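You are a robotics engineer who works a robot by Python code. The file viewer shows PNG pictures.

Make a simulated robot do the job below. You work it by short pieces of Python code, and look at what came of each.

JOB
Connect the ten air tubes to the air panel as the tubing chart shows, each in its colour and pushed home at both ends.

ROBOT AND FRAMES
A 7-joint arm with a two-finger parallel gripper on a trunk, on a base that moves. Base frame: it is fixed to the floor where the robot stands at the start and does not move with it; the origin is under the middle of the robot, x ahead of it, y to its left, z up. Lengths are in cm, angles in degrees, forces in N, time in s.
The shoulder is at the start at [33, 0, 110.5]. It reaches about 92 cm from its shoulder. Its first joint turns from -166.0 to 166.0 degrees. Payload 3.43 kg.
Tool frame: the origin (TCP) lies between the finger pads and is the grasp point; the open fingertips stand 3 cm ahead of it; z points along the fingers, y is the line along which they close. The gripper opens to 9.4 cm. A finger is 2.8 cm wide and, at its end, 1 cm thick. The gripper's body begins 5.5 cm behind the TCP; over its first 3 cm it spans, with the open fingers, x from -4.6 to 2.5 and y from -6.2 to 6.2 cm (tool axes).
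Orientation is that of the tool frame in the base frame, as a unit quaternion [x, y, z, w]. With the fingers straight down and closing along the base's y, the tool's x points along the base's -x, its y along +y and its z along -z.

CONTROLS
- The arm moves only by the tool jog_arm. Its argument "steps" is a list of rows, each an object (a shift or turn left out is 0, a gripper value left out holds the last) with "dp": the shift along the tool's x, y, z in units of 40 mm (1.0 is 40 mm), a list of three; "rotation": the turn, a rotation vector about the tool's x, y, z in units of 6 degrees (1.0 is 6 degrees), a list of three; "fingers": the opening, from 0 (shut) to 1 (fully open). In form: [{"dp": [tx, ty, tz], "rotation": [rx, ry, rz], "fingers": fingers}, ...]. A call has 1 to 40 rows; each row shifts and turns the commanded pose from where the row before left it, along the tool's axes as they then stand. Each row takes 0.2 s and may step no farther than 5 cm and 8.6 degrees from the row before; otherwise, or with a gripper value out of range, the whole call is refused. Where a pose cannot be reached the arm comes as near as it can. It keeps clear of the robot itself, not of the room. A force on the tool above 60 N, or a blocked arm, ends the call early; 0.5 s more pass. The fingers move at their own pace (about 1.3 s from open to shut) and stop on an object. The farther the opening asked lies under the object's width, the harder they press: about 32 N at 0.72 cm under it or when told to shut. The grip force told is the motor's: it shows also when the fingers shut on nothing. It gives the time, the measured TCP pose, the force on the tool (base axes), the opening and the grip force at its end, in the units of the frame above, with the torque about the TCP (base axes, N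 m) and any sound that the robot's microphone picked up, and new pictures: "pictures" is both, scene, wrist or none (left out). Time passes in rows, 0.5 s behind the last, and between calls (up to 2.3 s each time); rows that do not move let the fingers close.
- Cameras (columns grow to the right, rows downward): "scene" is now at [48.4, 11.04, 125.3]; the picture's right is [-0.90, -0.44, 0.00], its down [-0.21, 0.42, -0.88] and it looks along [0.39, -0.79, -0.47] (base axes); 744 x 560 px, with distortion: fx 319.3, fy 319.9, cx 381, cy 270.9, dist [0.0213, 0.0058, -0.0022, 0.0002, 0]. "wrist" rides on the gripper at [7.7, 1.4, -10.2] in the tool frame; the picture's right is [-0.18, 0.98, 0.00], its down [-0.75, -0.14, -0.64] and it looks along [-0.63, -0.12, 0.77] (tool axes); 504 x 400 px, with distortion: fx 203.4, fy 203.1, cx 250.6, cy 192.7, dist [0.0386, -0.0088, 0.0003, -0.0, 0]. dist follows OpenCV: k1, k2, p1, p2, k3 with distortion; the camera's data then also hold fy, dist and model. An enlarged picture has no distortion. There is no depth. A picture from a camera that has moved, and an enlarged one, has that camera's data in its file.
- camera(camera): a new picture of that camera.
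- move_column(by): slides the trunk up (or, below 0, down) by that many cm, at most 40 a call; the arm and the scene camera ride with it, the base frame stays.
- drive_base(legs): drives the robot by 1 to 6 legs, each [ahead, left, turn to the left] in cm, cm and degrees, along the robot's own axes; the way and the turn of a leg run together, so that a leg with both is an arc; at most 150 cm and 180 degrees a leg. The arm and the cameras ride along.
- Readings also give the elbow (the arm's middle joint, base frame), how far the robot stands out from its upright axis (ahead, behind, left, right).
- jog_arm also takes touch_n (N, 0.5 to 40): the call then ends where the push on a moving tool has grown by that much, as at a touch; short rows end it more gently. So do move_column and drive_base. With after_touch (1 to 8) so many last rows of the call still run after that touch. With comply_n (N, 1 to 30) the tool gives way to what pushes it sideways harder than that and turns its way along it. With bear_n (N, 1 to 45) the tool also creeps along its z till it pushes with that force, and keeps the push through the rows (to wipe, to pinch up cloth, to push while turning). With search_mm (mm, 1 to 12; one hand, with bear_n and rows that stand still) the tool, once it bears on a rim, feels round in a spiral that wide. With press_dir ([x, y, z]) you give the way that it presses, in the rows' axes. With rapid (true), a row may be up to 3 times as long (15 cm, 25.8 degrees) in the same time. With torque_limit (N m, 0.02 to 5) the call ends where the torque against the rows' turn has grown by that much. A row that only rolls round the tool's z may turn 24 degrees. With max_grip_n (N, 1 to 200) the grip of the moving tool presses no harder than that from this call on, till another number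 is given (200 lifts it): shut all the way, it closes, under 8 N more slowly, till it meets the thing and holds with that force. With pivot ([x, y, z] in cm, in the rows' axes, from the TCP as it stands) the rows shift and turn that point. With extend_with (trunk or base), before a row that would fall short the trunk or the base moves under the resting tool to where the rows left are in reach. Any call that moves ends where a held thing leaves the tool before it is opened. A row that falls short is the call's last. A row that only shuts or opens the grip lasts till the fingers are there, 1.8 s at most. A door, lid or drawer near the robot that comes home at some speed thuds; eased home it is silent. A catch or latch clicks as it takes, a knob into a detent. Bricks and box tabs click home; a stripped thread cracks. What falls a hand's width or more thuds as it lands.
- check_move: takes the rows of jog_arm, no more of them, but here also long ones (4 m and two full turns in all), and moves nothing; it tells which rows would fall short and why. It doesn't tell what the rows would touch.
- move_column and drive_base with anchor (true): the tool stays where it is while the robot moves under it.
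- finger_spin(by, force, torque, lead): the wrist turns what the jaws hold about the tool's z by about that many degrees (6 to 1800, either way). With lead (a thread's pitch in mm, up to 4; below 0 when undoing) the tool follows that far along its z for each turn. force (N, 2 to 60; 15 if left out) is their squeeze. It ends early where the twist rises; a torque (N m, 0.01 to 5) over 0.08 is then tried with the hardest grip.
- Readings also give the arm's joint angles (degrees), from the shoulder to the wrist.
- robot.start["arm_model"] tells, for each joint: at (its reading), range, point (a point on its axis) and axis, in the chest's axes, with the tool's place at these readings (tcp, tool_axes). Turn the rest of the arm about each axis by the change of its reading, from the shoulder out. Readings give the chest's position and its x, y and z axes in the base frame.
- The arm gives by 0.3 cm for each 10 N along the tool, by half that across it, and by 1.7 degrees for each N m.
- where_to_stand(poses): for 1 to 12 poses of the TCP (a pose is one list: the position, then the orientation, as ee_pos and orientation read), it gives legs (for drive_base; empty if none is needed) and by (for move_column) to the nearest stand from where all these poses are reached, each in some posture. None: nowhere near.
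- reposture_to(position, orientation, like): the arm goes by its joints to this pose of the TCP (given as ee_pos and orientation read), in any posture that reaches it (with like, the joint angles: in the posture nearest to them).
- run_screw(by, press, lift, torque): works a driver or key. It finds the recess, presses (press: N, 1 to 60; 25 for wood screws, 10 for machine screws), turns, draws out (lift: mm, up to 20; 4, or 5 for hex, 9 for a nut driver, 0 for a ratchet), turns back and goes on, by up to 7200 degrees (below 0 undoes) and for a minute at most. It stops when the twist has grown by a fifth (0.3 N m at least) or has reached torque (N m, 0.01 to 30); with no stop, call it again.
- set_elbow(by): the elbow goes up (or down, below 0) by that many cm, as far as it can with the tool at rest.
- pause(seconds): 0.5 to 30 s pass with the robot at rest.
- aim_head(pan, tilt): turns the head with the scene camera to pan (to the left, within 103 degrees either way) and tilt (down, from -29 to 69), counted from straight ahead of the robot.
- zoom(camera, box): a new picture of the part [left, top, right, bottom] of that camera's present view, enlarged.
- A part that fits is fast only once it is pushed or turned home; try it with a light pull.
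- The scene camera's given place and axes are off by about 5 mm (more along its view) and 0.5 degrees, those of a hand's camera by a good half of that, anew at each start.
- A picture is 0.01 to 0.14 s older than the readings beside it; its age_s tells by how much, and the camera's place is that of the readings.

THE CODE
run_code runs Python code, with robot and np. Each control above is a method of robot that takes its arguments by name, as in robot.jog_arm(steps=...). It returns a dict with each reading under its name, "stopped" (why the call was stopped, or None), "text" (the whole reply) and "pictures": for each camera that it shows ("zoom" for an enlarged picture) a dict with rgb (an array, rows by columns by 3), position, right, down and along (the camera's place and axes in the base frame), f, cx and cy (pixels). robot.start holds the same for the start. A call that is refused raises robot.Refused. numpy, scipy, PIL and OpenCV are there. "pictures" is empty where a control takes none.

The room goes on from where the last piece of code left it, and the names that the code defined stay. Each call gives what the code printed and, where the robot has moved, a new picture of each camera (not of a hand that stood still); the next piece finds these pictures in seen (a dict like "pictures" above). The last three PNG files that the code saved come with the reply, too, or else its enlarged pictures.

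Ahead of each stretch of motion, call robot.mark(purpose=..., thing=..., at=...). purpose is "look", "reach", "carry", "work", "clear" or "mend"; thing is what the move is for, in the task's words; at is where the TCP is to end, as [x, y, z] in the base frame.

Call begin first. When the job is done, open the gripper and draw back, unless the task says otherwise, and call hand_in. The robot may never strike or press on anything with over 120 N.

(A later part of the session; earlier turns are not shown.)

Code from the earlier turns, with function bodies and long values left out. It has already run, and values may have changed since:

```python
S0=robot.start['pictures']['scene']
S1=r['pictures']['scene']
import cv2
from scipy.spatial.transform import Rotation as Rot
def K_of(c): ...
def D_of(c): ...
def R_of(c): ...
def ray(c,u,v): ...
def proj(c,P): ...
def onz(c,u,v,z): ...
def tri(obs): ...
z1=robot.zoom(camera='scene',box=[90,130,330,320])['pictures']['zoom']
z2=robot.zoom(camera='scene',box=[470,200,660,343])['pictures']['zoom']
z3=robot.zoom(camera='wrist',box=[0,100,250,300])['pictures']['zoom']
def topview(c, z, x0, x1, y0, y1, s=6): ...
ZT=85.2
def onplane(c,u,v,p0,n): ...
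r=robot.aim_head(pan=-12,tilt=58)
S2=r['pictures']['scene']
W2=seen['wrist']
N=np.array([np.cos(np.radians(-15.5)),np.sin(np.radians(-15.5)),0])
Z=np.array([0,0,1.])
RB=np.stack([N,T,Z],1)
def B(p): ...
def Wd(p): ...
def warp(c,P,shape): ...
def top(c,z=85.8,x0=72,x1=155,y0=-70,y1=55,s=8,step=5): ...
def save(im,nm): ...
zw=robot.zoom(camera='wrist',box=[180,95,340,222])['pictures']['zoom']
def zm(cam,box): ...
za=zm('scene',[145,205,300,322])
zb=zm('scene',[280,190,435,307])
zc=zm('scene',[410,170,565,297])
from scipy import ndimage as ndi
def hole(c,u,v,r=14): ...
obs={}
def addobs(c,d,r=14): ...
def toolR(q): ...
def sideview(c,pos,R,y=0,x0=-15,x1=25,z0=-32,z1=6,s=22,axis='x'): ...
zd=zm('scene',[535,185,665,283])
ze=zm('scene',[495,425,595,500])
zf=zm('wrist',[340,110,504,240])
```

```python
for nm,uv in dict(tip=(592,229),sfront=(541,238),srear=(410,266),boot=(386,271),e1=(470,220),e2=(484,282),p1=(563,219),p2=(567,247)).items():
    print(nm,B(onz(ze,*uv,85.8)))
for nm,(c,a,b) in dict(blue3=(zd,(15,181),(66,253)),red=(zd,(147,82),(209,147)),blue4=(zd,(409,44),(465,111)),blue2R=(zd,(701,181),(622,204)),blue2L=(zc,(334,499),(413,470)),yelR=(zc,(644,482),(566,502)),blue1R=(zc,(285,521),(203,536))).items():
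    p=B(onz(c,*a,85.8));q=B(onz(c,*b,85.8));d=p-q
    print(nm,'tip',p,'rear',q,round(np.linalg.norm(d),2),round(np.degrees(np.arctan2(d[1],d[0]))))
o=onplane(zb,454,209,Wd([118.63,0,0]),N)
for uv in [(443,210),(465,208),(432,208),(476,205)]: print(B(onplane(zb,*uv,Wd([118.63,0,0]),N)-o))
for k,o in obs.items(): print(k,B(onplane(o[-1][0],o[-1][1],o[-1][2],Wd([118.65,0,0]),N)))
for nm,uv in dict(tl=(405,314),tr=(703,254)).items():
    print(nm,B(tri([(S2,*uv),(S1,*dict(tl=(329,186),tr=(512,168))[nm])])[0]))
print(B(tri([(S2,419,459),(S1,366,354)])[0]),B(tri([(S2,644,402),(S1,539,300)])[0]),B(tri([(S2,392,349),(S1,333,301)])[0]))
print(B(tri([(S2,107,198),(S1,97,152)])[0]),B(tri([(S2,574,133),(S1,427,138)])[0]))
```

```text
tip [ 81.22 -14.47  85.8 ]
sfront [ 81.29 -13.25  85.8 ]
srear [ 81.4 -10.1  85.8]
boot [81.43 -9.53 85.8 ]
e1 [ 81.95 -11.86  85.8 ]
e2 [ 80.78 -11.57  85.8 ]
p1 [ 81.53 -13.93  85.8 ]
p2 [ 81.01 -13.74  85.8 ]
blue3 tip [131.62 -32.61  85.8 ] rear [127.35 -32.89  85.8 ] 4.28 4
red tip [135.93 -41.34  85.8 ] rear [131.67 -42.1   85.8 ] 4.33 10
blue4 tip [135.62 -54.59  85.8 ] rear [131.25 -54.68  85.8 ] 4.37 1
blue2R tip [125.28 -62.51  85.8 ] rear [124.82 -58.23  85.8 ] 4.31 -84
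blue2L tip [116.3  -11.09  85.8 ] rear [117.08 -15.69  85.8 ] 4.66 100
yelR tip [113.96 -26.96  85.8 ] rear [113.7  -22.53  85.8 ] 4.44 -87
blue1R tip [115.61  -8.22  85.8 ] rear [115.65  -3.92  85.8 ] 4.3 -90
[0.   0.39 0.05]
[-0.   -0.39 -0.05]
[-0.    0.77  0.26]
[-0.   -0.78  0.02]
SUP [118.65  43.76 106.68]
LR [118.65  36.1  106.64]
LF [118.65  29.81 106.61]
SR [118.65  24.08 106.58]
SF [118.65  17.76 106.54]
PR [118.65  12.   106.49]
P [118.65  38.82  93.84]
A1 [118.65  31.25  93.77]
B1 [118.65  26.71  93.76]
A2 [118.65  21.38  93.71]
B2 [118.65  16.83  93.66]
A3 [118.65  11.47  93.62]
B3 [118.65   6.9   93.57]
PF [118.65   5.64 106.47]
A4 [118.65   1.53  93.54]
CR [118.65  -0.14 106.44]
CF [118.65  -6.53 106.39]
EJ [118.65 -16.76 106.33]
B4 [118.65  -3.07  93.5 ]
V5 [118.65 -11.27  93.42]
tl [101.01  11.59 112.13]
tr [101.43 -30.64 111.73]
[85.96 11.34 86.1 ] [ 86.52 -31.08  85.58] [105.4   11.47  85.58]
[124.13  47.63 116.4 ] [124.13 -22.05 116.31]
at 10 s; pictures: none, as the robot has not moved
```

```python
AM=robot.start['arm_model'];AT=np.array(AM['at']);PT=np.array(AM['point']);AX=np.array(AM['axis']);AX/=np.linalg.norm(AX,axis=1)[:,None]
RNG=np.array(AM['range']);TCP0=np.array(AM['tcp']);TR0=np.array(AM['tool_axes']).T
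def rv(a,t):
    K=np.array([[0,-a[2],a[1]],[a[2],0,-a[0]],[-a[1],a[0],0]]);return np.eye(3)+np.sin(t)*K+(1-np.cos(t))*K@K
def fk(q):
    R=np.eye(3);p=np.zeros(3);pts=[];axs=[]
    for i in range(7):
        pts.append(R@PT[i]+p);axs.append(R@AX[i])
        Ri=rv(AX[i],np.radians(q[i]-AT[i]));p=p+R@(PT[i]-Ri@PT[i]);R=R@Ri
    return R@TCP0+p,R@TR0,np.array(pts),np.array(axs)
ST={}
def upd(r):
    for k in ['ee_pos','orientation','joint angles','elbow','chest position','chest axes','grip_width','finger_force','contact_force','moment','time_s','robot x, y, heading']:
        if k in r: ST[k]=np.array(r[k])
    return r
upd(r)
def cur(): return B(ST['ee_pos']),RB.T@toolR(ST['orientation'])
def chest(): return B(ST['chest position']),RB.T@np.array(ST['chest axes']).T
def ik(q,p,R,ch=None,it=30):
    c,C=ch or chest();pl=C.T@(p-c);Rl=C.T@R;q=np.array(q,float)
    for _ in range(it):
        P,Q,pts,axs=fk(q);e=np.r_[(pl-P)/30,Rot.from_matrix(Rl@Q.T).as_rotvec()]
        if np.linalg.norm(e)<1e-3:break
        J=np.vstack([np.cross(axs,P-pts).T/30,axs.T]);w=np.ones(7)
        for _ in range(2):
            Jw=J*w;dq=np.degrees(w*(Jw.T@np.linalg.solve(Jw@Jw.T+1e-3*np.eye(6),e)))
            bad=((q+dq<RNG[:,0])&(dq<0))|((q+dq>RNG[:,1])&(dq>0))
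            if not bad.any():break
            w[bad]=0
        q=np.clip(q+dq*min(1,15/np.abs(dq).max()),RNG[:,0]-.4,RNG[:,1]+.4)
    P,Q,pts,axs=fk(q)
    return q,np.linalg.norm(pl-P)+10*np.linalg.norm(Rot.from_matrix(Rl@Q.T).as_rotvec()),c+C@pts[3]
def HR(psi,th,roll=0):
    f=np.array([np.cos(np.radians(psi)),np.sin(np.radians(psi)),0]);t=np.radians(th)
    z=f*np.cos(t)-Z*np.sin(t);x=-f*np.sin(t)-Z*np.cos(t)
    return rv(f,np.radians(roll))@np.stack([x,np.cross(z,x),z],1)   # roll>0 leans the hand to the plug's right
ZG=2.8
def HP(n,t,z,psi,th,roll=0):
    R=HR(psi,th,roll);return np.array([n,t,z])-ZG*R[:,2],R
PORT=dict(SUP=43.8,LR=36.1,LF=29.8,SR=24.05,SF=17.7,PR=11.95,PF=5.6,CR=-0.15,CF=-6.55,EJ=-16.8)
PORT={k:np.array([118.7,v,106.5]) for k,v in PORT.items()}
PORT.update({k:np.array([118.7,v,93.5]) for k,v in dict(P=38.9,A1=31.25,B1=26.7,A2=21.35,B2=16.8,A3=11.4,B3=6.85,A4=1.5,B4=-3.1,V5=-11.25).items()})
def box(lo,hi): lo=np.array(lo,float);hi=np.array(hi,float);return ((lo+hi)/2,np.eye(3),(hi-lo)/2)
def build(plugged=()):
    O={'table':box([77,-200,81],[148,200,ZT]),'wall':box([148,-200,0],[160,200,250]),'panel':box([124,-22.3,85],[126.2,48,116.4]),'pfoot':box([124,-22.5,85],[133.5,48,86.5]),
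       'manifold':box([120,-15,85],[125,42.3,96]),'cyl':box([120,-20,103.5],[125,47,109.5]),'foot':box([86.5,-31,85],[105.5,11.6,85.8])}
    a=np.array([86.4,-9.7,85.4]);b=np.array([101.6,-9.7,111.9]);u=(b-a)/np.linalg.norm(b-a)
    O['chart']=((a+b)/2,np.stack([u,[0,1,0],np.cross(u,[0,1,0])],1),np.array([np.linalg.norm(b-a)/2,21.4,0.3]))
    for k,p in PORT.items():
        O['f'+k]=box(p-[0,.8,.8],p+[1.5,.8,.8])
        if k in plugged: O['plug'+k]=box(p-[3.6,.6,.6],p+[0,.6,.6])
    return O
def sdf(P,b):
    q=np.abs((P-b[0])@b[1])-b[2];return np.linalg.norm(np.maximum(q,0),axis=1)+np.minimum(q.max(1),0)
def bpts(lo,hi,d=0.9):
    g=[np.linspace(l,h,max(2,int(np.ceil((h-l)/d))+1)) for l,h in zip(lo,hi)]
    P=np.stack(np.meshgrid(*g,indexing='ij'),-1).reshape(-1,3);return P[(np.isclose(P,lo)|np.isclose(P,hi)).any(1)]
HB={'body':bpts([-2.6,-4.9,-10.8],[2.6,4.9,-5.5]),'box':bpts([-4.6,-2.6,-10],[-2.5,2.6,-5.6]),'cam':bpts([6.3,-0.7,-13.6],[10,3.5,-9.7])}
def parts(p,R,w,el,plug=False):
    h=w/2;o={k:(v@R.T+p,0) for k,v in HB.items()}
    F=np.vstack([bpts([-1.4,h,0],[1.4,h+1,3]),bpts([-1.4,h,-5.5],[1.4,h+1.5,0])]);F=np.vstack([F,F*[1,-1,1]]);o['fing']=(F@R.T+p,0)
    o['flange']=(p+np.outer(np.linspace(-13,-18,6),R[:,2]),3.6);wr=p-20.5*R[:,2];o['wrist']=(wr[None],5.0)
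    if el is not None:
        o['fore']=(wr+np.outer(np.linspace(0.1,1,20),el-wr),4.6);o['elbow']=(el[None],6.5)
    if plug is not False and plug is not None:
        d=np.array([-np.sin(np.radians(plug)),0,np.cos(np.radians(plug))]);o['pin']=((np.array([0,0,ZG])+np.outer([1.8,2.4,2.9],d))@R.T+p,0.3)
    return o
def clear(p,R,w,el,O,plug=False,k=3):
    out=[]
    for a,(P,rad) in parts(p,R,w,el,plug).items():
        c=P.mean(0)[None];rr=np.linalg.norm(P-c,axis=1).max()+rad
        for b,bx in O.items():
            if sdf(c,bx)[0]-rr<6: out.append((round(float(sdf(P,bx).min()-rad),1),a,b))
    return sorted(out)[:k]
def elbow_circle(p,R,sh):
    wr=p-20.5*R[:,2];d=np.linalg.norm(wr-sh);L1,L2=37.28,34.37
    if d>L1+L2-.3:return None
    a=(L1**2-L2**2+d*d)/(2*d);u=(wr-sh)/d;up=Z-u*u[2];up/=np.linalg.norm(up);rt=np.cross(u,up)
    return lambda s: sh+a*u+np.sqrt(L1**2-a*a)*(np.cos(np.radians(s))*up+np.sin(np.radians(s))*rt),d
O=build()
tests=dict(blue3=(128.6,-32.8,85.8,4,72),black3=(109.5,-41.5,85.8,-90,72),black4=(137,-24.5,85.8,-90,90),blue2=(125,-59.5,85.8,-84,72),blue4=(132.5,-54.6,85.8,1,72),yel=(113.8,-23.8,85.8,-87,72),A3pre=(114.5,11.4,93.5,0,72),B4pre=(114.5,-3.1,93.5,0,72),A3in=(116.95,11.4,93.5,0,72),free=(112,-30,85.8,-90,90))
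for sh in [(75,-36,138.3),(77,-38,134)]:
    print(sh)
    for k,v in tests.items():
        p,R=HP(*v);ec=elbow_circle(p,R,np.array(sh))
        if ec is None: print(k,'far');continue
        print(' ',k,round(ec[1]),[[c for c in clear(p,R,2.6,ec[0](s),O,k=9) if c[1]!='fing'][:1] for s in (0,45,90)])
print(cur(),ik(ST['joint angles'],*cur()),B(ST['elbow']))
```

```text
(75, -36, 138.3)
  blue3 56 [[(5.7, 'body', 'panel')], [(5.7, 'body', 'panel')], [(5.7, 'body', 'panel')]]
  black3 46 [[(3.9, 'fore', 'chart')], [(4.1, 'wrist', 'chart')], [(4.1, 'wrist', 'chart')]]
  black4 69 [[(-0.3, 'fore', 'panel')], [(1.7, 'fore', 'panel')], [(2.2, 'fore', 'panel')]]
  blue2 60 [[(7.7, 'body', 'table')], [(7.7, 'body', 'table')], [(7.7, 'body', 'table')]]
  blue4 62 [[(7.7, 'body', 'table')], [(7.7, 'body', 'table')], [(7.7, 'body', 'table')]]
  yel 53 [[(0.3, 'wrist', 'fEJ')], [(0.3, 'wrist', 'fEJ')], [(0.3, 'wrist', 'fEJ')]]
  A3pre 62 [[(1.2, 'cam', 'chart')], [(1.2, 'cam', 'chart')], [(1.2, 'cam', 'chart')]]
  B4pre 51 [[(1.2, 'cam', 'chart')], [(1.2, 'cam', 'chart')], [(1.2, 'cam', 'chart')]]
  A3in 63 [[(0.8, 'box', 'fPR')], [(0.8, 'box', 'fPR')], [(0.8, 'box', 'fPR')]]
  free 48 [[(4.7, 'cam', 'cyl')], [(4.7, 'cam', 'cyl')], [(4.3, 'fore', 'chart')]]
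(77, -38, 134)
  blue3 52 [[(5.7, 'body', 'panel')], [(5.7, 'body', 'panel')], [(5.7, 'body', 'panel')]]
  black3 42 [[(4.0, 'fore', 'chart')], [(4.1, 'wrist', 'chart')], [(4.1, 'wrist', 'chart')]]
  black4 66 [[(0.4, 'fore', 'panel')], [(3.1, 'fore', 'panel')], [(3.7, 'fore', 'panel')]]
  blue2 56 [[(7.7, 'body', 'table')], [(7.7, 'body', 'table')], [(7.7, 'body', 'table')]]
  blue4 57 [[(7.7, 'body', 'table')], [(7.7, 'body', 'table')], [(7.7, 'body', 'table')]]
  yel 50 [[(0.3, 'wrist', 'fEJ')], [(0.3, 'wrist', 'fEJ')], [(0.3, 'wrist', 'fEJ')]]
  A3pre 61 [[(1.2, 'cam', 'chart')], [(1.2, 'cam', 'chart')], [(1.2, 'cam', 'chart')]]
  B4pre 50 [[(1.2, 'cam', 'chart')], [(1.2, 'cam', 'chart')], [(1.2, 'cam', 'chart')]]
  A3in 62 [[(0.8, 'box', 'fPR')], [(0.8, 'box', 'fPR')], [(0.8, 'box', 'fPR')]]
  free 44 [[(4.7, 'cam', 'cyl')], [(4.7, 'cam', 'cyl')], [(4.7, 'cam', 'cyl')]]
(array([ 91.42, -32.37, 140.24]), array([[-1.,  0.,  0.],
       [ 0.,  1.,  0.],
       [ 0.,  0., -1.]])) (array([ 104.7 ,   97.28,  -54.14,  121.93,  117.3 , -115.23,   25.82]), np.float64(0.00046677183392800027), array([ 61.03, -36.17, 145.16])) [ 61.02 -36.13 145.33]
at 10 s; pictures: none, as the robot has not moved
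```

```python
robot.mark(purpose='reach',thing='blue tube for valve 3 A',at=Wd([100,-71.3,140.2]).round(1).tolist())
r=upd(robot.drive_base(legs=[[8.6,-39,0]]))
print(r['text'])
r=upd(robot.aim_head(pan=-12,tilt=66))
S3=r['pictures']['scene'];print(B(S3['position']),chest(),cur())
save(top(S3),'t1')
```

```text
time_s: 12.9
ee_pos: [77.23, -95.42, 140.39]
orientation: [0.135, 0.991, 0.0, 0.0]
contact_force: [0.9, 0.9, 0.4]
moment: [0.02, 0.01, 0.03]
grip_width: 9.41
finger_force: 0.2
joint angles: [104.7, 97.4, -54.0, 121.8, 117.5, -115.3, 25.8]
elbow: [46.95, -90.92, 145.24]
trunk travel left (down, up): [-57.7, 3.3]
robot x, y, heading: [30.95, -49.52, -15.8]
stands out: [61.8, 45.0, 33.3, 43.6]
chest position: [62.72, -57.93, 138.12]
chest axes: [[0.9636, -0.2675, -0.0001], [0.2675, 0.9636, 0.0], [0.0001, 0.0, 1.0]]
head pan, tilt: [-11.9, 58.0]
[ 93.07 -20.7  147.68] (array([ 75.91, -39.01, 138.12]), array([[ 1.,  0.,  0.],
       [-0.,  1., -0.],
       [-0.,  0.,  1.]])) (array([ 99.92, -71.27, 140.39]), array([[-1.,  0.,  0.],
       [ 0.,  1.,  0.],
       [ 0.,  0., -1.]]))
at 14 s; pictures: scene, wrist, t1.png
```

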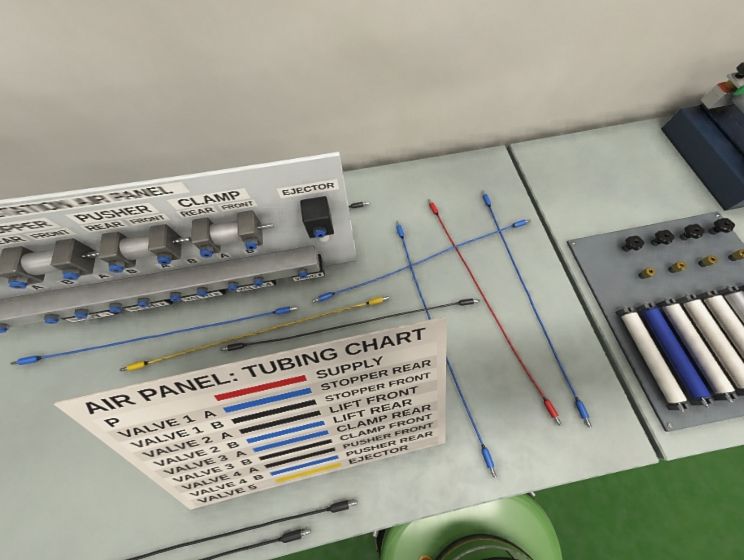

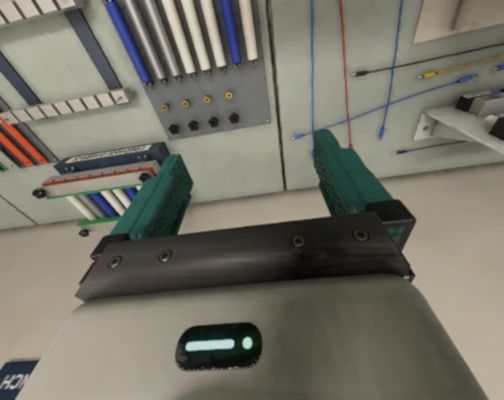

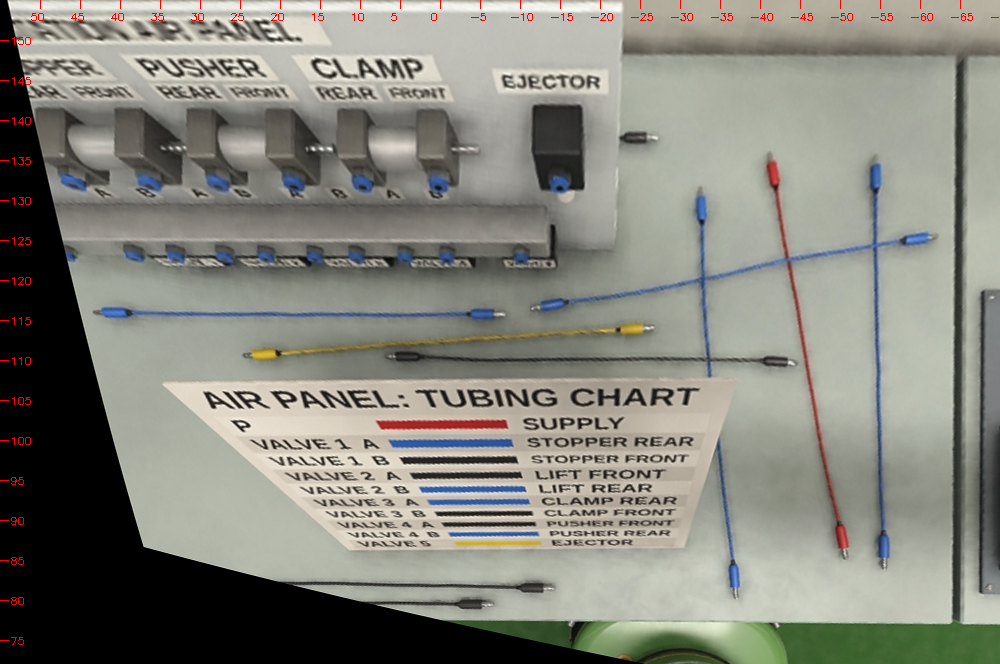

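```python
from scipy.optimize import least_squares
CAL={'scene':np.zeros(6),'wrist':np.zeros(6)}
def cal(c,x=None):
    nm='scene' if c['rgb'].shape[1]==744 else 'wrist'
    x=CAL[nm] if x is None else x[nm]
    R=R_of(c);R2=Rot.from_rotvec(np.radians(x[3:])).as_matrix()@R
    d=dict(c);d['position']=np.array(c['position'])+R.T@x[:3];d['right'],d['down'],d['along']=R2;return d
def zoom_at(cam,base,Pb,half=None,k=6):
    u,v=proj(cal(base),Wd(Pb))[0];H,Wi=base['rgb'].shape[:2]
    if not(4<u<Wi-4 and 4<v<H-4) or (Wd(Pb)-base['position'])@base['along']<1: return None
    w=Wi/k/2;h=H/k/2;u=min(max(u,w),Wi-w);v=min(max(v,h),H-h)
    return zm(cam,[u-w,v-h,u+w,v+h])
def scan_ports(cam,base,keys=None,tol=0.9,show=None):
    got=[];zs=[];tiles=[]
    for k in keys or PORT:
        c=None
        for zz in zs:
            u,v=proj(cal(zz),Wd(PORT[k]))[0]
            if 60<u<zz['rgb'].shape[1]-60 and 60<v<zz['rgb'].shape[0]-60: c=zz
        if c is None:
            c=zoom_at(cam,base,PORT[k])
            if c is None: continue
            zs.append(c)
        u,v=proj(cal(c),Wd(PORT[k]))[0];s=c['f']/((Wd(PORT[k])-c['position'])@c['along'])
        if not(0<u<c['rgb'].shape[1] and 0<v<c['rgb'].shape[0]): continue
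        h=hole(c,u,v,max(8,s*tol))
        if h is not None:
            got.append((k,c,*h))
            t=cv2.getRectSubPix(c['rgb'],(int(3*s),int(3*s)),(float(h[0]),float(h[1])));t=cv2.resize(t,(120,120),interpolation=cv2.INTER_CUBIC)
            cv2.circle(t,(60,60),1,(255,0,0),-1);cv2.putText(t,k,(2,12),0,.45,(255,255,0),1);tiles.append(t)
    if show and tiles:
        while len(tiles)%7:tiles.append(tiles[0]*0)
        save(np.vstack([np.hstack(tiles[i:i+7]) for i in range(0,len(tiles),7)]),show)
    return got
g=scan_ports('scene',S3,show='t1')
for k,c,u,v in g: obs.setdefault(k,[]).append((c,u,v))
W3=seen['wrist']
zg=zm('wrist',[280,40,504,218]);save(zg['rgb'],'t2')
zh=zm('scene',[300,180,540,360]);save(zh['rgb'],'t3')
```

```text
at 14 s; pictures: t1.png, t2.png, t3.png
```

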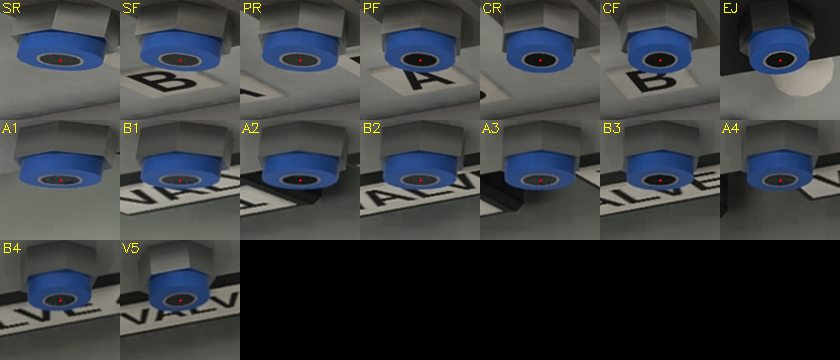

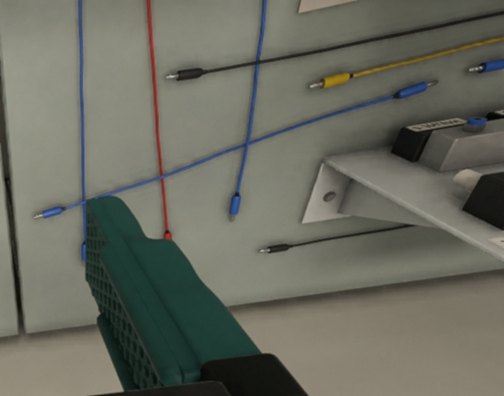

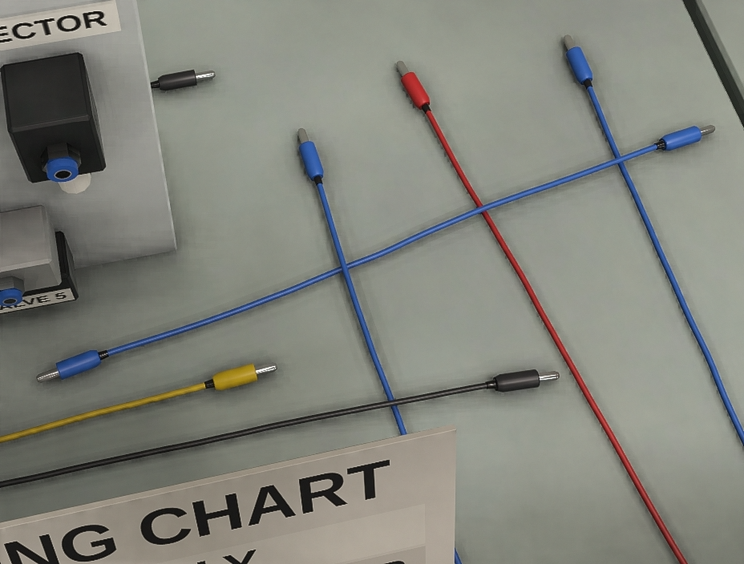

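```python
def cmask(rgb,col):
    im=rgb.astype(float);r,g,b=im[...,0],im[...,1],im[...,2]
    if col=='blue': return (b-r>0.3*b)&(b>55)&(b-g>0.1*b)
    if col=='red': return (r-g>0.35*r)&(r>55)&(r-b>0.35*r)
    if col=='yellow': return (r-b>0.4*r)&(g-b>0.35*g)&(r>60)
    return im.max(2)<0.62*np.median(im.max(2))
def sleeve(c,Pb,col):
    cc=cal(c);u,v=proj(cc,Wd(Pb))[0];s=c['f']/((Wd(Pb)-c['position'])@c['along'])
    H,Wi=c['rgb'].shape[:2]
    if not(2*s<u<Wi-2*s and 2*s<v<H-2*s) or s<0: return None
    R=int(3.5*s);t=cv2.getRectSubPix(c['rgb'],(2*R+1,2*R+1),(float(u),float(v)));k=max(1,int(50/s));t=cv2.resize(t,None,fx=k,fy=k,interpolation=cv2.INTER_CUBIC)
    m=ndi.binary_fill_holes(cmask(t,col)).astype('u1');d=int(0.75*s*k)|1
    m=cv2.morphologyEx(m,cv2.MORPH_OPEN,cv2.getStructuringElement(cv2.MORPH_ELLIPSE,(d,d)))
    lab,nn=ndi.label(m)
    if nn==0:return None
    cs=np.array(ndi.center_of_mass(m,lab,range(1,nn+1)))[:,::-1];cs=(cs+.5)/k-.5-R;i=np.argmin(np.linalg.norm(cs,axis=1))
    if np.linalg.norm(cs[i])>2*s:return None
    return cs[i]+[u,v]
PL={'b3r':([129,-32.7,85.8],'blue'),'b3f':([82.8,-36.8,85.8],'blue'),'rr':([133.3,-41.7,85.8],'red'),'rf':([87.7,-50.2,85.8],'red'),'b4r':([133,-54.5,85.8],'blue'),'b4f':([86.6,-55.5,85.8],'blue'),
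 'b2r':([125.1,-59.5,85.8],'blue'),'b2l':([116.9,-14,85.8],'blue'),'yr':([114,-24,85.8],'yellow'),'yl':([110.8,22,85.8],'yellow'),'b1r':([115.8,-5.5,85.8],'blue'),'b1l':([116,40.5,85.8],'blue')}
pobs={}
for k,(p,col) in PL.items():
    cs=[]
    for cam,base in (('scene',S3),('wrist',W3)):
        if cam=='wrist' and k not in('b3r','b2r','b2l','yr','b1r','rf','b4f'):continue
        c=zoom_at(cam,base,p)
        if c is not None: cs.append(c)
    old={'b3r':[zd,zw],'b3f':[z2,z3],'rr':[zd,zw],'rf':[z2,z3],'b4r':[zd,zw],'b4f':[z2,z3],'b2r':[zd,zw],'b2l':[zc],'yr':[zc,zw],'yl':[z1],'b1r':[zc,zf],'b1l':[z1]}[k]
    for c in cs+old:
        h=sleeve(c,p,col)
        if h is not None: pobs.setdefault(k,[]).append((c,*h))
print({k:len(v) for k,v in pobs.items()})
addobs(zf,dict(B4=(77,103),A4=(125,95),B3=(182,86),A3=(233,78),B2=(293,69),A2=(345,61),B1=(408,52),A1=(463,43),CR=(176,169),PF=(250,158),PR=(336,146),SF=(415,135)),8)
UP=['SUP','LR','LF','SR','SF','PR','PF','CR','CF','EJ'];KEYS=list(PORT)
def fast_proj(c,P):
    q=R_of(c)@(P-c['position']);return np.array([c['f']*q[0]/q[2]+c['cx'],c['f']*q[1]/q[2]+c['cy']]),q[2]
def BA(verbose=True,sig=0.03):
    global PORT
    pk=[k for k in pobs if len(pobs[k])>=2]
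    views={}
    def vid(c): return views.setdefault(tuple(np.round(c['position'],3)),len(views))
    items=[(('port',k),c,u,v,vid(c)) for k in obs for c,u,v in obs[k]]+[(('plug',k),c,u,v,vid(c)) for k in pk for c,u,v in pobs[k]]
    nv=len(views)
    Rs=np.array([R_of(i[1]) for i in items]);Os=np.array([i[1]['position'] for i in items]);isw=np.array([i[1]['rgb'].shape[1]!=744 for i in items]).astype(int)
    uv=np.array([[(i[2]-i[1]['cx'])/i[1]['f'],(i[3]-i[1]['cy'])/i[1]['f']] for i in items]);vi=np.array([i[4] for i in items])
    idx=np.array([KEYS.index(i[0][1]) if i[0][0]=='port' else 20+pk.index(i[0][1]) for i in items]);wt=np.where(idx<20,sig,0.08)
    isup=np.array([k in UP for k in KEYS])
    x0=np.r_[CAL['scene'],CAL['wrist'],[118.7,118.7,0,93.5,106.5,85.8],[PORT[k][1] for k in KEYS],np.array([PL[k][0][:2] for k in pk]).ravel(),np.zeros(6*nv)]
    def pts(x):
        n0,n1,sl,z0,z1,zp=x[12:18];t=x[18:38]
        P=np.stack([np.where(isup,n1,n0)+sl*t/100,t,np.where(isup,z1,z0)],1)
        Q=x[38:38+2*len(pk)].reshape(-1,2);return np.vstack([P,np.c_[Q,np.full(len(pk),zp)]])
    def res(x,raw=False):
        P=pts(x)[idx]@RB.T;cx=x[:12].reshape(2,6);vv=x[38+2*len(pk):].reshape(nv,6)
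        q=np.einsum('nij,nj->ni',Rs,P-Os-vv[vi,:3])-cx[isw,:3]
        q=Rot.from_rotvec(np.radians(cx[isw,3:]+vv[vi,3:])).apply(q)
        e=(q[:,:2]/q[:,2:]-uv)*q[:,2:]
        if raw:return e
        return np.r_[(e/(wt+0.0004*q[:,2])[:,None]).ravel(),x[:3]/.5,x[3:6]/.5,x[6:9]/.3,x[9:12]/.3,(vv[:,:3]/.04).ravel(),(vv[:,3:]/.04).ravel()]
    s=least_squares(res,x0,loss='soft_l1');x=s.x
    CAL['scene']=x[:6].copy();CAL['wrist']=x[6:12].copy();P=pts(x);PORT={k:P[i] for i,k in enumerate(KEYS)}
    sd=np.sqrt(np.diag(np.linalg.pinv(s.jac.T@s.jac)));e=res(x,True)
    if verbose:
        print('scene',x[:6],sd[:6]);print('wrist',x[6:12],sd[6:12]);print('n0,n1,slope,z0,z1,zplug',x[12:18],sd[12:18]);print({k:round(float(PORT[k][1]),2) for k in KEYS},sd[18:38].mean().round(3))
        print('rms',np.sqrt((e**2).mean()).round(3),'worst',[(items[i][0][1],int(vi[i]),e[i]) for i in np.argsort(-np.linalg.norm(e,axis=1))[:4]])
    return {k:P[20+i] for i,k in enumerate(pk)},x[38+2*len(pk):].reshape(nv,6)
PP,vv=BA();print(PP);print(vv)
save(np.hstack([zoom_at('scene',S3,p,k=14)['rgb'][80:480,170:570] for p in ([110,-33.5,85.5],[120,-33,85.5],[122.5,-43.5,85.5])]),'t1')
```

```text
{'b3r': 3, 'b3f': 3, 'rr': 3, 'rf': 3, 'b4r': 3, 'b4f': 3, 'b2r': 4, 'b2l': 3, 'yr': 4, 'yl': 2, 'b1r': 2, 'b1l': 2}
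miss B4
miss A4
miss B3
miss A3
miss B2
miss A2
miss B1
miss A1
miss CR
miss PF
miss PR
miss SF
scene [ 0.45  0.24 -0.12  0.19  0.22  0.13] [0.28 0.24 0.19 0.13 0.07 0.07]
wrist [-0.05  0.37  0.02  0.13 -0.02  0.32] [0.26 0.24 0.16 0.16 0.1  0.08]
n0,n1,slope,z0,z1,zplug [118.4  118.42   0.29  93.04 106.03  85.88] [0.17 0.17 0.16 0.17 0.18 0.17]
{'SUP': 43.96, 'LR': 36.17, 'LF': 29.78, 'SR': 23.98, 'SF': 17.59, 'PR': 11.8, 'PF': 5.38, 'CR': -0.4, 'CF': -6.8, 'EJ': -16.99, 'P': 38.97, 'A1': 31.28, 'B1': 26.67, 'A2': 21.27, 'B2': 16.67, 'A3': 11.28, 'B3': 6.67, 'A4': 1.3, 'B4': -3.28, 'V5': -11.49} 0.281
rms 0.029 worst [('b3r', 4, array([ 0.13, -0.  ])), ('b2l', 4, array([-0.11,  0.06])), ('b2l', 1, array([-0.06,  0.1 ])), ('b2r', 3, array([-0.11, -0.01]))]
{'b3r': array([128.37, -32.72,  85.88]), 'b3f': array([ 82.49, -36.94,  85.88]), 'rr': array([132.63, -41.59,  85.88]), 'rf': array([ 87.43, -50.31,  85.88]), 'b4r': array([132.3 , -54.3 ,  85.88]), 'b4f': array([ 86.27, -55.59,  85.88]), 'b2r': array([124.57, -59.49,  85.88]), 'b2l': array([116.23, -14.14,  85.88]), 'yr': array([113.25, -24.07,  85.88]), 'yl': array([109.98,  21.84,  85.88]), 'b1r': array([115.04,  -5.37,  85.88]), 'b1l': array([115.16,  40.67,  85.88])}
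[[-0.    0.01  0.    0.   -0.    0.02]
 [-0.   -0.02 -0.01 -0.   -0.   -0.01]
 [ 0.    0.01  0.    0.    0.01 -0.01]
 [-0.02  0.01  0.01 -0.02 -0.01  0.01]
 [ 0.01 -0.01 -0.    0.02  0.02 -0.01]
 [ 0.01  0.    0.    0.01 -0.01  0.  ]]
at 14 s; pictures: t1.png
```

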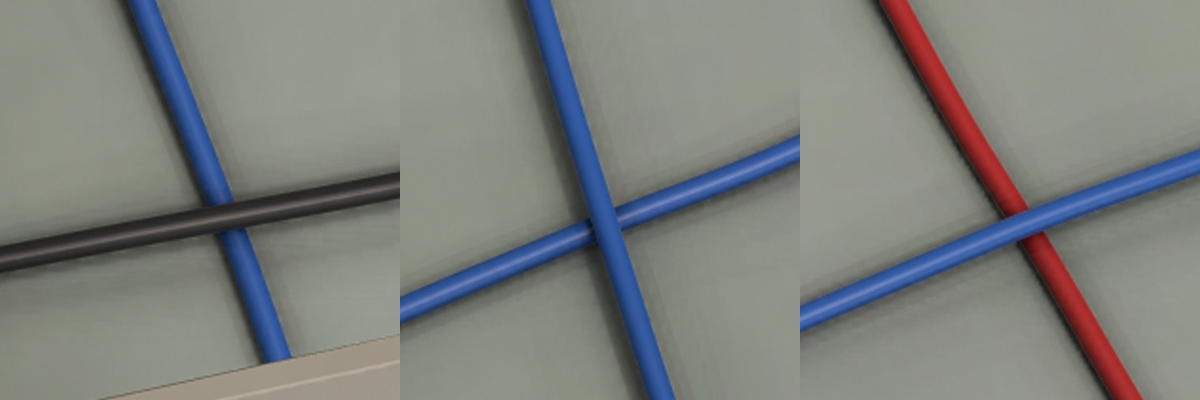

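```python
from scipy.interpolate import PchipInterpolator
ZP=85.88;ZT=85.28
def meas(c,g,col,psi,show=None,z=None):
    z=z or ZP;s=40;h=4.0;a=np.arange(h,-h,-1/s)
    X,Y=np.meshgrid(g[0]+a,g[1]+a,indexing='ij')
    im=warp(cal(c),np.stack([X.ravel(),Y.ravel(),np.full(X.size,z)],1)@RB.T,X.shape)
    m=ndi.binary_fill_holes(cmask(im,col)&(im.sum(2)>0)).astype('u1')
    m=cv2.morphologyEx(m,cv2.MORPH_OPEN,cv2.getStructuringElement(cv2.MORPH_ELLIPSE,(35,35)))
    lab,nn=ndi.label(m);best=None
    for i in range(1,nn+1):
        P=np.c_[X[lab==i],Y[lab==i]];d=np.linalg.norm(P.mean(0)-g[:2])
        if best is None or d<best[0]:best=(d,P,i)
    if best is None:
        if show:save(im,show)
        return None
    P=best[1];c0=P.mean(0);e=np.linalg.svd(P-c0,full_matrices=False)[2][0]
    if e@[np.cos(np.radians(psi)),np.sin(np.radians(psi))]<0:e=-e
    L=np.ptp((P-c0)@e);Wi=len(P)/s/s/L;ps=np.degrees(np.arctan2(e[1],e[0]));ps=psi+(ps-psi+180)%360-180
    if show:
        px=lambda p:(int((g[1]+h-p[1])*s),int((g[0]+h-p[0])*s))
        cv2.drawContours(im,cv2.findContours((lab==best[2]).astype('u1'),1,1)[0],-1,(0,255,0),1);cv2.arrowedLine(im,px(c0),px(c0+1.5*e),(255,255,255),1);save(im,show)
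    return np.array([c0[0],c0[1],ps,L,Wi])
def params(p=None,R=None,ref=None):
    if p is None:p,R=cur()
    ref=LAST if ref is None else ref
    s=least_squares(lambda a:Rot.from_matrix(HR(*a)@R.T).as_rotvec(),ref[3:6]);return np.r_[p+ZG*R[:,2],s.x]
LAST=np.array([0,0,0,0,90,0.])
def path(wps,v=3.6,w=7.5,ease=(1,1),start=None):
    P=np.array([params() if start is None else start]+[list(x)+[0]*(6-len(x)) for x in wps],float)
    d=np.maximum(np.linalg.norm(np.diff(P[:,:3],axis=0),axis=1)/v,np.linalg.norm(np.diff(P[:,3:],axis=0),axis=1)/w)+1e-6
    s=np.r_[0,np.cumsum(d)];f=PchipInterpolator(s,P) if len(P)>2 else (lambda x:P[0]+np.multiply.outer(np.asarray(x)/s[-1],P[1]-P[0]))
    ss=np.linspace(0,s[-1],600);Q=f(ss);H=[HP(*q) for q in Q]
    dd=[max(np.linalg.norm(b[0]-a[0])/v,np.degrees(np.arccos(np.clip((np.trace(a[1].T@b[1])-1)/2,-1,1)))/w) for a,b in zip(H,H[1:])]
    L=np.r_[0,np.cumsum(dd)]+np.arange(600)*1e-9
    n=int(np.ceil(L[-1]+0.6*ease[0]+0.9*ease[1]));n=max(n,1);st=np.ones(n)
    if n>=4:
        if ease[0]:st[0]=.45
        if ease[1]:st[-1]=.35;st[-2]=.75
    u=np.cumsum(st)/st.sum()*L[-1];return f(np.interp(u,L,ss))
def torows(Q,fing=None,start=None):
    p,R=start or cur();rows=[]
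    for i,q in enumerate(Q):
        p2,R2=HP(*q);row={'dp':(R.T@(p2-p)/4).round(5).tolist(),'rotation':(np.degrees(Rot.from_matrix(R.T@R2).as_rotvec())/6).round(5).tolist()}
        if fing is not None and i in fing: row['fingers']=float(np.clip(fing[i]/9.4,0,1))
        rows.append(row);p,R=p2,R2
    return rows
PLUGGED=[]
def dry(Q,w=2.6,plug=False,every=3,q0=None,skip=()):
    O=build(PLUGGED);q=ST['joint angles'] if q0 is None else q0;worst={};out=[]
    for i,x in enumerate(Q):
        p,R=HP(*x);q,e,el=ik(q,p,R)
        for d,a,b in clear(p,R,w,el,O,plug,k=12):
            if (a,b) not in skip and d<worst.get((a,b),(9,))[0]:worst[(a,b)]=(d,i)
        if every and(i%every==0 or i==len(Q)-1): print(i,np.round(x,1),'q',q.round(0),'el',el.round(0),'ERR %.1f'%e if e>.2 else '')
    print('n',len(Q),'tight:',sorted([(v[0],k,v[1]) for k,v in worst.items()])[:6]);return q
def run(Q,fing=None,tail=(),**kw):
    global LAST
    rows=torows(Q,fing)+list(tail)
    for i in range(0,len(rows),40):
        r=upd(robot.jog_arm(steps=rows[i:i+40],**kw))
        if r['stopped']:break
    LAST=np.array(Q[-1]);rep(r);return r
def rep(r):
    print('stop:',r['stopped'],'| at',params(),'| F',B(ST['contact_force']),'M',B(ST['moment']),'| grip',ST['grip_width'],ST['finger_force'],'| q',ST['joint angles'],'el',B(ST['elbow']).round(0))
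    known=('time_s','ee_pos','orientation','contact_force','moment','grip_width','finger_force','joint angles','elbow','trunk travel','robot x','stands out','chest','head pan')
    ex=[l for l in r['text'].split('\n') if not l.startswith(known)]
    if ex:print('  ',ex)
def mark(purpose,thing,x): robot.mark(purpose=purpose,thing=thing,at=Wd(HP(*x)[0]).round(1).tolist())
m=meas(zoom_at('scene',S3,[109.5,-42,ZP]),np.array([109.5,-42]),'black',-90,'t1');print(m)
print(params())
Q=path([(108,-52,112,-55,76),(m[0],m[1]+.3,93,m[2],72)]);dry(Q);print(robot.check_move(steps=torows(Q))['text'])
```

```text
[109.26 -41.8  -92.05   3.53   1.25]
[ 99.92 -71.27 137.59  -0.01  90.    -0.  ]
0 [100.5 -70.3 136.5  -2.6  89.1  -0. ] q [ 105.   97.  -55.  124.  117. -113.   30.] el [ 70. -75. 145.] 
3 [103.9 -63.8 128.7 -19.9  83.7  -0. ] q [ 103.   94.  -64.  140.  107. -100.   59.] el [ 71. -76. 142.] 
6 [106.5 -57.7 120.4 -37.5  79.2  -0. ] q [ 93. 124. -96. 144.  99. -59.  86.] el [ 78. -70. 159.] ERR 2.9
9 [108.  -51.9 111.8 -55.4  75.9   0. ] q [  79.   67.  -91.  144.   65. -115.  115.] el [ 86. -72. 123.] ERR 4.1
12 [108.9 -46.5 102.7 -73.4  73.6   0. ] q [  73.   61. -111.  144.   47. -115.  144.] el [ 89. -69. 119.] 
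15 [109.2 -42.   94.1 -89.9  72.1   0. ] q [  66.   52. -118.  131.   39. -115.  160.] el [ 90. -63. 114.] 
16 [109.3 -41.5  93.  -92.1  72.    0. ] q [  65.   51. -118.  129.   38. -114.  162.] el [ 90. -63. 113.] 
n 17 tight: [(3.9, ('cam', 'chart'), 12), (4.0, ('wrist', 'chart'), 16), (4.3, ('fore', 'chart'), 16), (5.1, ('flange', 'chart'), 16), (7.1, ('fing', 'table'), 16)]
would fall short: row 6, 7, 8, 9, 10, 11, 12, 13, 14, 15, 16, 17 (row 6: joint 4 at its end (1 is at the shoulder); short by 0.8 cm and 1.0 degrees; another posture of the arm reaches the last pose; with extend_with the robot looks for a place from which the rows are in reach)
at 14 s; pictures: scene, wrist, t1.png
```

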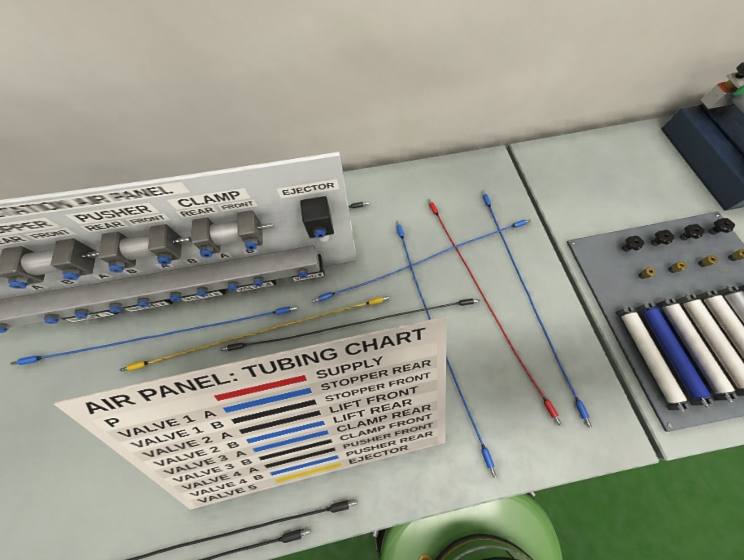

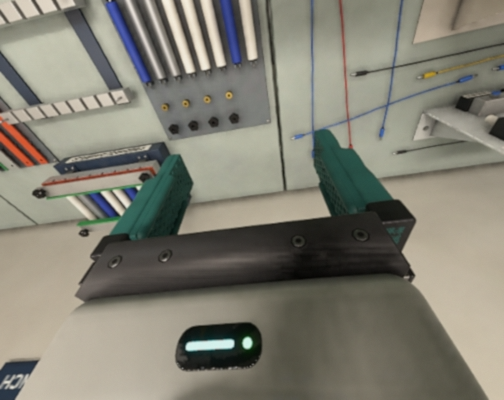

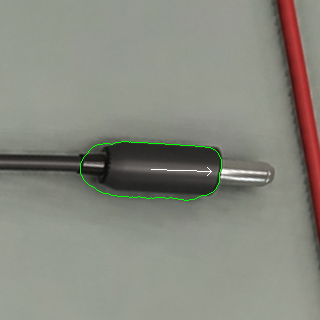

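```python
def swivel(q,p,R,ch=None):
    c,C=ch or chest();P,Q,pts,axs=fk(q);el=C@pts[3];wr=C@pts[5];u=wr/np.linalg.norm(wr);up=Z-u*u[2];up/=np.linalg.norm(up);rt=np.cross(u,up)
    return np.degrees(np.arctan2(el@rt,el@up))
rng=np.random.default_rng(0)
def family(x,ch=None,n=150):
    p,R=HP(*x);out=[]
    for _ in range(n):
        q,e,el=ik(rng.uniform(RNG[:,0],RNG[:,1]),p,R,ch,it=50)
        if e<0.1: out.append((swivel(q,p,R,ch),q,el))
    return out
for nm,x in dict(black3=(109.3,-41.5,86,-90,72),A3=(114.5,11.3,93,0,72),lift=(120,-42,130,-45,72)).items():
    print(nm);f=family(x);seenb=set()
    for s,q,el in sorted(f,key=lambda a:(a[1][1]>0,a[1][5]>0,a[0])):
        key=(round(s/25),q[1]>0,q[5]>0)
        if key in seenb or abs(s)>100:continue
        seenb.add(key);print('  ',round(s),q.round(0),el.round(0))
```

```text
black3
code14:32: RuntimeWarning: divide by zero encountered in scalar divide
  q=np.clip(q+dq*min(1,15/np.abs(dq).max()),RNG[:,0]-.4,RNG[:,1]+.4)
   -89 [113. -66. -58. 102. -72. -54.  49.] [ 92. -10. 121.]
   98 [-124.  -60.   66.  105. -135.   94.  -30.] [ 96. -63. 118.]
   -98 [-72.  60. 118. 102. -68. -61.  52.] [ 89. -10. 118.]
   -76 [-61.  74. 128. 102. -77. -44.  45.] [ 96. -10. 126.]
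   -60 [-52.  83. 138. 102. -85. -31.  41.] [101. -12. 131.]
   61 [  36.   85. -146.  123.   52.  -67. -167.] [107. -59. 132.]
   66 [  40.   82. -143.  123.   51.  -71. -170.] [105. -60. 130.]
   99 [  57.   61. -130.  121.   41.  -94.  171.] [ 95. -64. 118.]
   -79 [ -63.   74.  137.  123.  127.   47. -164.] [ 94.  -9. 125.]
   41 [  23.   92. -147.  102. -107.   52.   -3.] [111. -52. 136.]
   63 [  38.   81. -132.  103. -117.   70.  -12.] [106. -59. 130.]
   90 [  52.   65. -118.  104. -130.   88.  -25.] [ 99. -63. 121.]
A3
   99 [ 154.  -66.   96.   55. -131.   79.  -96.] [105. -21. 124.]
   -87 [-89.  73. 105.  52. -98. -53.  40.] [ 80.  -4. 127.]
   -58 [ -82.   87.  138.   56. -138.  -37.   50.] [ 83.  -3. 133.]
   35 [ -40.   96. -147.   78.   91.  -44.  122.] [103. -13. 139.]
   47 [ -35.   92. -139.   78.   83.  -51.  121.] [105. -16. 137.]
   73 [ -27.   81. -120.   77.   68.  -66.  116.] [107. -19. 131.]
   91 [ -24.   72. -108.   76.   58.  -75.  111.] [106. -21. 126.]
   -46 [ -81.   92.  133.   77.   71.   31. -166.] [ 84.  -3. 137.]
   48 [ -37.   90. -140.   52.  -77.   51.  -89.] [104. -15. 135.]
   63 [ -32.   84. -122.   52.  -95.   60.  -89.] [105. -17. 132.]
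   95 [ -26.   68.  -88.   54. -127.   77.  -95.] [105. -20. 125.]
lift
   -98 [-58.  95.  71. 109. -99. -88.  -9.] [ 99. -10. 143.]
   -87 [ -60.  104.   78.  109. -105.  -78.   -6.] [ 97. -10. 148.]
   63 [ 60. 123. -84. 132. 102. -81. 118.] [ 95. -64. 159.]
   90 [  56.  101.  -72.  132.   94. -105.  121.] [ 99. -67. 146.]
   -78 [-64. 110.  76. 132.  74.  70. 154.] [ 94.  -9. 152.]
   65 [ 57. 121. -89. 109. -78.  83. -83.] [ 96. -64. 158.]
   89 [ 54. 102. -74. 109. -91. 105. -80.] [100. -66. 147.]
at 14 s; pictures: none, as the robot has not moved
```

```python
import warnings;warnings.filterwarnings('ignore')
OFF6=float((PT[5]-PT[4])@AX[5]);print(OFF6)
def arm_parts(q,ch=None):
    c,C=ch or chest();P,Q,pts,axs=fk(q);pts=pts@C.T+c;axs=axs@C.T;Wc=pts[5];F=Wc-OFF6*axs[5]
    ln=lambda a,b,n:a+np.outer(np.linspace(0,1,n),b-a)
    return {'fore':(ln(pts[4],F,16),4.0),'wrist':(ln(Wc-(OFF6+1)*axs[5],Wc+0.7*axs[5],7),4.2),'elbow':(ln(pts[3],pts[4],5),5.5),'upper':(ln(pts[1],pts[3],12),5.5)}
def clear(p,R,w,q,O,plug=False,k=3,ch=None):
    out=[];ps=parts(p,R,w,None,plug);ps.update(arm_parts(q,ch))
    for a,(P,rad) in ps.items():
        c=P.mean(0)[None];rr=np.linalg.norm(P-c,axis=1).max()+rad
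        for b,bx in O.items():
            if sdf(c,bx)[0]-rr<6: out.append((round(float(sdf(P,bx).min()-rad),1),a,b))
    return sorted(out)[:k]
def dry(Q,w=2.6,plug=False,every=3,q0=None,skip=(),ch=None):
    O=build(PLUGGED);q=ST['joint angles'] if q0 is None else q0;worst={}
    for i,x in enumerate(Q):
        p,R=HP(*x);q,e,el=ik(q,p,R,ch)
        for d,a,b in clear(p,R,w,q,O,plug,k=12,ch=ch):
            if (a,b) not in skip and d<worst.get((a,b),(9,))[0]:worst[(a,b)]=(d,i)
        if (every and(i%every==0 or i==len(Q)-1)) or e>.3: print(i,np.round(x,1),'q',q.round(0),'el',el.round(0),'ERR %.1f'%e if e>.2 else '')
    print('n',len(Q),'tight:',sorted([(v[0],*k,v[1]) for k,v in worst.items()])[:6]);return q
O=build()
for nm,x in dict(black3=(109.3,-41.5,86,-90,72),A3=(114.3,11.3,93,0,72),B4=(114.3,-3.3,93,0,72),V5=(114.3,-11.5,93,0,72),black4=(137,-24.3,86,-90,90),yel=(113,-24,86,-87,72),free=(111,-29,86,-90,90),lift=(112,-30,130,-60,72)).items():
    print(nm);f=family(x,n=200);seenb=set()
    for s,q,el in sorted(f,key=lambda a:(a[1][5]>0,a[0])):
        key=(round(s/20),q[5]>0)
        if key in seenb or not 0<s<115 or q[1]<0:continue
        seenb.add(key);print('  ',round(s),q.round(0),el.round(0),[c for c in clear(*HP(*x),2.6,q,O,k=30) if c[1] in('fore','wrist','elbow','upper')][:2])
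```

```text
6.453365324573799
black3
   63 [  38.   84. -145.  123.   52.  -69. -168.] [106. -60. 131.] [(0.7, 'wrist', 'chart'), (1.1, 'fore', 'chart')]
   42 [  24.   91. -147.  102. -107.   52.   -3.] [111. -52. 136.] [(4.1, 'wrist', 'chart'), (10.7, 'fore', 'chart')]
   60 [  36.   83. -135.  103. -115.   67.  -10.] [107. -58. 131.] [(4.1, 'wrist', 'chart'), (10.8, 'fore', 'chart')]
   72 [  42.   77. -128.  103. -121.   76.  -15.] [104. -61. 127.] [(4.1, 'wrist', 'chart'), (10.8, 'fore', 'chart')]
   100 [  57.   59. -113.  105. -136.   95.  -31.] [ 96. -63. 118.] [(4.1, 'wrist', 'chart'), (10.6, 'fore', 'chart')]
   114 [  64.   49. -108.  107. -145.  102.  -41.] [ 91. -62. 113.] [(4.1, 'wrist', 'chart'), (10.3, 'fore', 'chart')]
A3
   38 [ -39.   95. -145.   78.   88.  -46.  122.] [104. -14. 138.] [(-3.0, 'wrist', 'chart'), (-2.5, 'fore', 'chart')]
   61 [ -30.   86. -128.   78.   75.  -59.  119.] [106. -18. 133.] [(-3.0, 'wrist', 'chart'), (-2.6, 'fore', 'chart')]
   95 [ -24.   70. -105.   76.   56.  -77.  110.] [106. -22. 125.] [(-2.9, 'wrist', 'chart'), (-2.8, 'fore', 'chart')]
   43 [ -39.   92. -145.   53.  -71.   48.  -90.] [104. -14. 136.] [(1.4, 'wrist', 'chart'), (5.7, 'wrist', 'cyl')]
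   52 [ -35.   88. -134.   52.  -83.   54.  -88.] [105. -15. 134.] [(1.4, 'wrist', 'chart'), (5.7, 'wrist', 'cyl')]
   71 [ -30.   80. -113.   52. -104.   65.  -89.] [106. -18. 130.] [(1.4, 'wrist', 'chart'), (5.7, 'wrist', 'cyl')]
B4
   49 [ -16.   98. -142.  107.   61.  -50.  138.] [111. -27. 140.] [(-2.3, 'wrist', 'chart'), (-1.6, 'fore', 'chart')]
   60 [ -11.   92. -135.  107.   59.  -58.  133.] [112. -30. 137.] [(-2.7, 'wrist', 'chart'), (-1.9, 'fore', 'chart')]
   72 [  -6.   85. -127.  106.   55.  -67.  127.] [112. -32. 133.] [(-2.9, 'wrist', 'chart'), (-2.2, 'fore', 'chart')]
   111 [   4.   58. -104.  104.   38.  -91.  106.] [107. -37. 118.] [(-2.9, 'wrist', 'chart'), (-2.8, 'fore', 'chart')]
   38 [ -23.  100. -145.   84.  -93.   42.  -69.] [109. -23. 142.] [(1.4, 'wrist', 'chart'), (5.8, 'wrist', 'cyl')]
   56 [ -13.   92. -129.   85. -105.   55.  -72.] [111. -28. 137.] [(1.4, 'wrist', 'chart'), (5.8, 'wrist', 'cyl')]
   74 [  -6.   82. -114.   85. -116.   68.  -77.] [112. -32. 131.] [(1.4, 'wrist', 'chart'), (5.7, 'wrist', 'cyl')]
   99 [   1.   65.  -95.   87. -133.   84.  -89.] [109. -36. 122.] [(1.4, 'wrist', 'chart'), (5.7, 'wrist', 'cyl')]
   110 [   2.   57.  -87.   89. -141.   90.  -95.] [107. -36. 118.] [(1.4, 'wrist', 'chart'), (3.7, 'elbow', 'chart')]
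V5
   51 [  -4.   98. -144.  117.   49.  -52.  141.] [113. -34. 140.] [(-2.1, 'wrist', 'chart'), (-1.4, 'fore', 'chart')]
   98 [  16.   67. -117.  116.   40.  -84.  112.] [109. -45. 122.] [(-2.9, 'wrist', 'chart'), (-2.7, 'fore', 'chart')]
   42 [ -10.  100. -140.   97. -108.   45.  -63.] [112. -30. 142.] [(1.5, 'wrist', 'chart'), (5.9, 'wrist', 'cyl')]
   72 [   6.   84. -118.   98. -121.   67.  -75.] [113. -39. 132.] [(1.4, 'wrist', 'chart'), (5.7, 'wrist', 'cyl')]
black4
   31 [  -2.   82. -141.   51.  121.  -47.  135.] [112. -35. 130.] [(-1.4, 'fore', 'panel'), (1.4, 'wrist', 'panel')]
   51 [   3.   79. -129.   53.  105.  -53.  139.] [112. -38. 129.] [(-0.9, 'fore', 'panel'), (1.0, 'wrist', 'panel')]
   83 [   8.   70. -108.   54.   83.  -64.  140.] [110. -40. 124.] [(-0.8, 'fore', 'panel'), (0.9, 'wrist', 'panel')]
   93 [   9.   66. -101.   53.   76.  -68.  139.] [110. -41. 123.] [(-0.9, 'fore', 'panel'), (0.9, 'wrist', 'panel')]
   64 [   0.   75. -142.   26.  -46.   56.  -72.] [111. -37. 126.] [(4.4, 'wrist', 'wall'), (5.0, 'fore', 'wall')]
   72 [   2.   72. -129.   24.  -60.   59.  -70.] [111. -37. 125.] [(4.3, 'wrist', 'wall'), (4.8, 'fore', 'wall')]
   93 [   4.   65.  -88.   22. -101.   68.  -70.] [110. -37. 123.] [(4.2, 'wrist', 'wall'), (4.7, 'fore', 'wall')]
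yel
   47 [   1.   91. -146.  109.   76.  -55. -160.] [113. -38. 136.] [(0.6, 'wrist', 'chart'), (1.0, 'wrist', 'fEJ')]
   56 [   6.   87. -141.  109.   73.  -61. -162.] [113. -40. 133.] [(0.5, 'wrist', 'chart'), (1.0, 'wrist', 'fEJ')]
   80 [  17.   73. -127.  108.   63.  -80. -170.] [110. -46. 125.] [(0.4, 'wrist', 'chart'), (1.0, 'wrist', 'fEJ')]
   43 [  -2.   91. -147.   85.  -86.   52.   -7.] [113. -35. 135.] [(-4.3, 'wrist', 'cyl'), (-3.1, 'fore', 'cyl')]
   56 [   5.   85. -136.   85.  -95.   62.   -8.] [113. -39. 132.] [(-4.3, 'wrist', 'cyl'), (-3.1, 'fore', 'cyl')]
   72 [  13.   76. -123.   86. -107.   74.  -10.] [111. -44. 127.] [(-4.2, 'wrist', 'cyl'), (-3.0, 'fore', 'cyl')]
   100 [  23.   59. -104.   88. -128.   94.  -20.] [106. -48. 118.] [(-4.0, 'wrist', 'cyl'), (-2.8, 'fore', 'cyl')]
free
   56 [  25.   88. -146.  120.   52.  -45. -158.] [110. -53. 134.] [(-1.0, 'wrist', 'chart'), (-0.0, 'fore', 'chart')]
   72 [  34.   80. -137.  120.   53.  -57. -168.] [107. -57. 129.] [(-1.4, 'wrist', 'chart'), (-0.5, 'fore', 'chart')]
   112 [  52.   53. -121.  119.   43.  -86.  169.] [ 96. -59. 114.] [(-1.4, 'wrist', 'chart'), (-1.0, 'fore', 'chart')]
   48 [  19.   91. -143.   99. -100.   38.   -6.] [112. -49. 136.] [(4.6, 'wrist', 'chart'), (5.1, 'wrist', 'panel')]
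   50 [  21.   89. -141.   99. -101.   40.   -7.] [111. -50. 135.] [(4.6, 'wrist', 'chart'), (5.2, 'wrist', 'panel')]
   72 [  33.   78. -126.   99. -111.   58.  -14.] [108. -56. 128.] [(4.6, 'wrist', 'chart'), (6.0, 'wrist', 'panel')]
   94 [  43.   64. -114.  100. -121.   74.  -23.] [102. -59. 120.] [(4.6, 'wrist', 'chart'), (7.2, 'wrist', 'panel')]
lift
   65 [ 41. 121. -78. 137. 113. -91. 156.] [102. -57. 158.] []
   82 [  38.  107.  -71.  138.  109. -107.  161.] [106. -58. 150.] []
   65 [ 39. 122. -87. 115. -72.  92. -45.] [103. -56. 158.] []
   71 [ 38. 117. -84. 115. -75.  97. -43.] [104. -56. 155.] []
   90 [ 34. 101. -73. 115. -84. 114. -39.] [108. -56. 147.] []
at 14 s; pictures: none, as the robot has not moved
```

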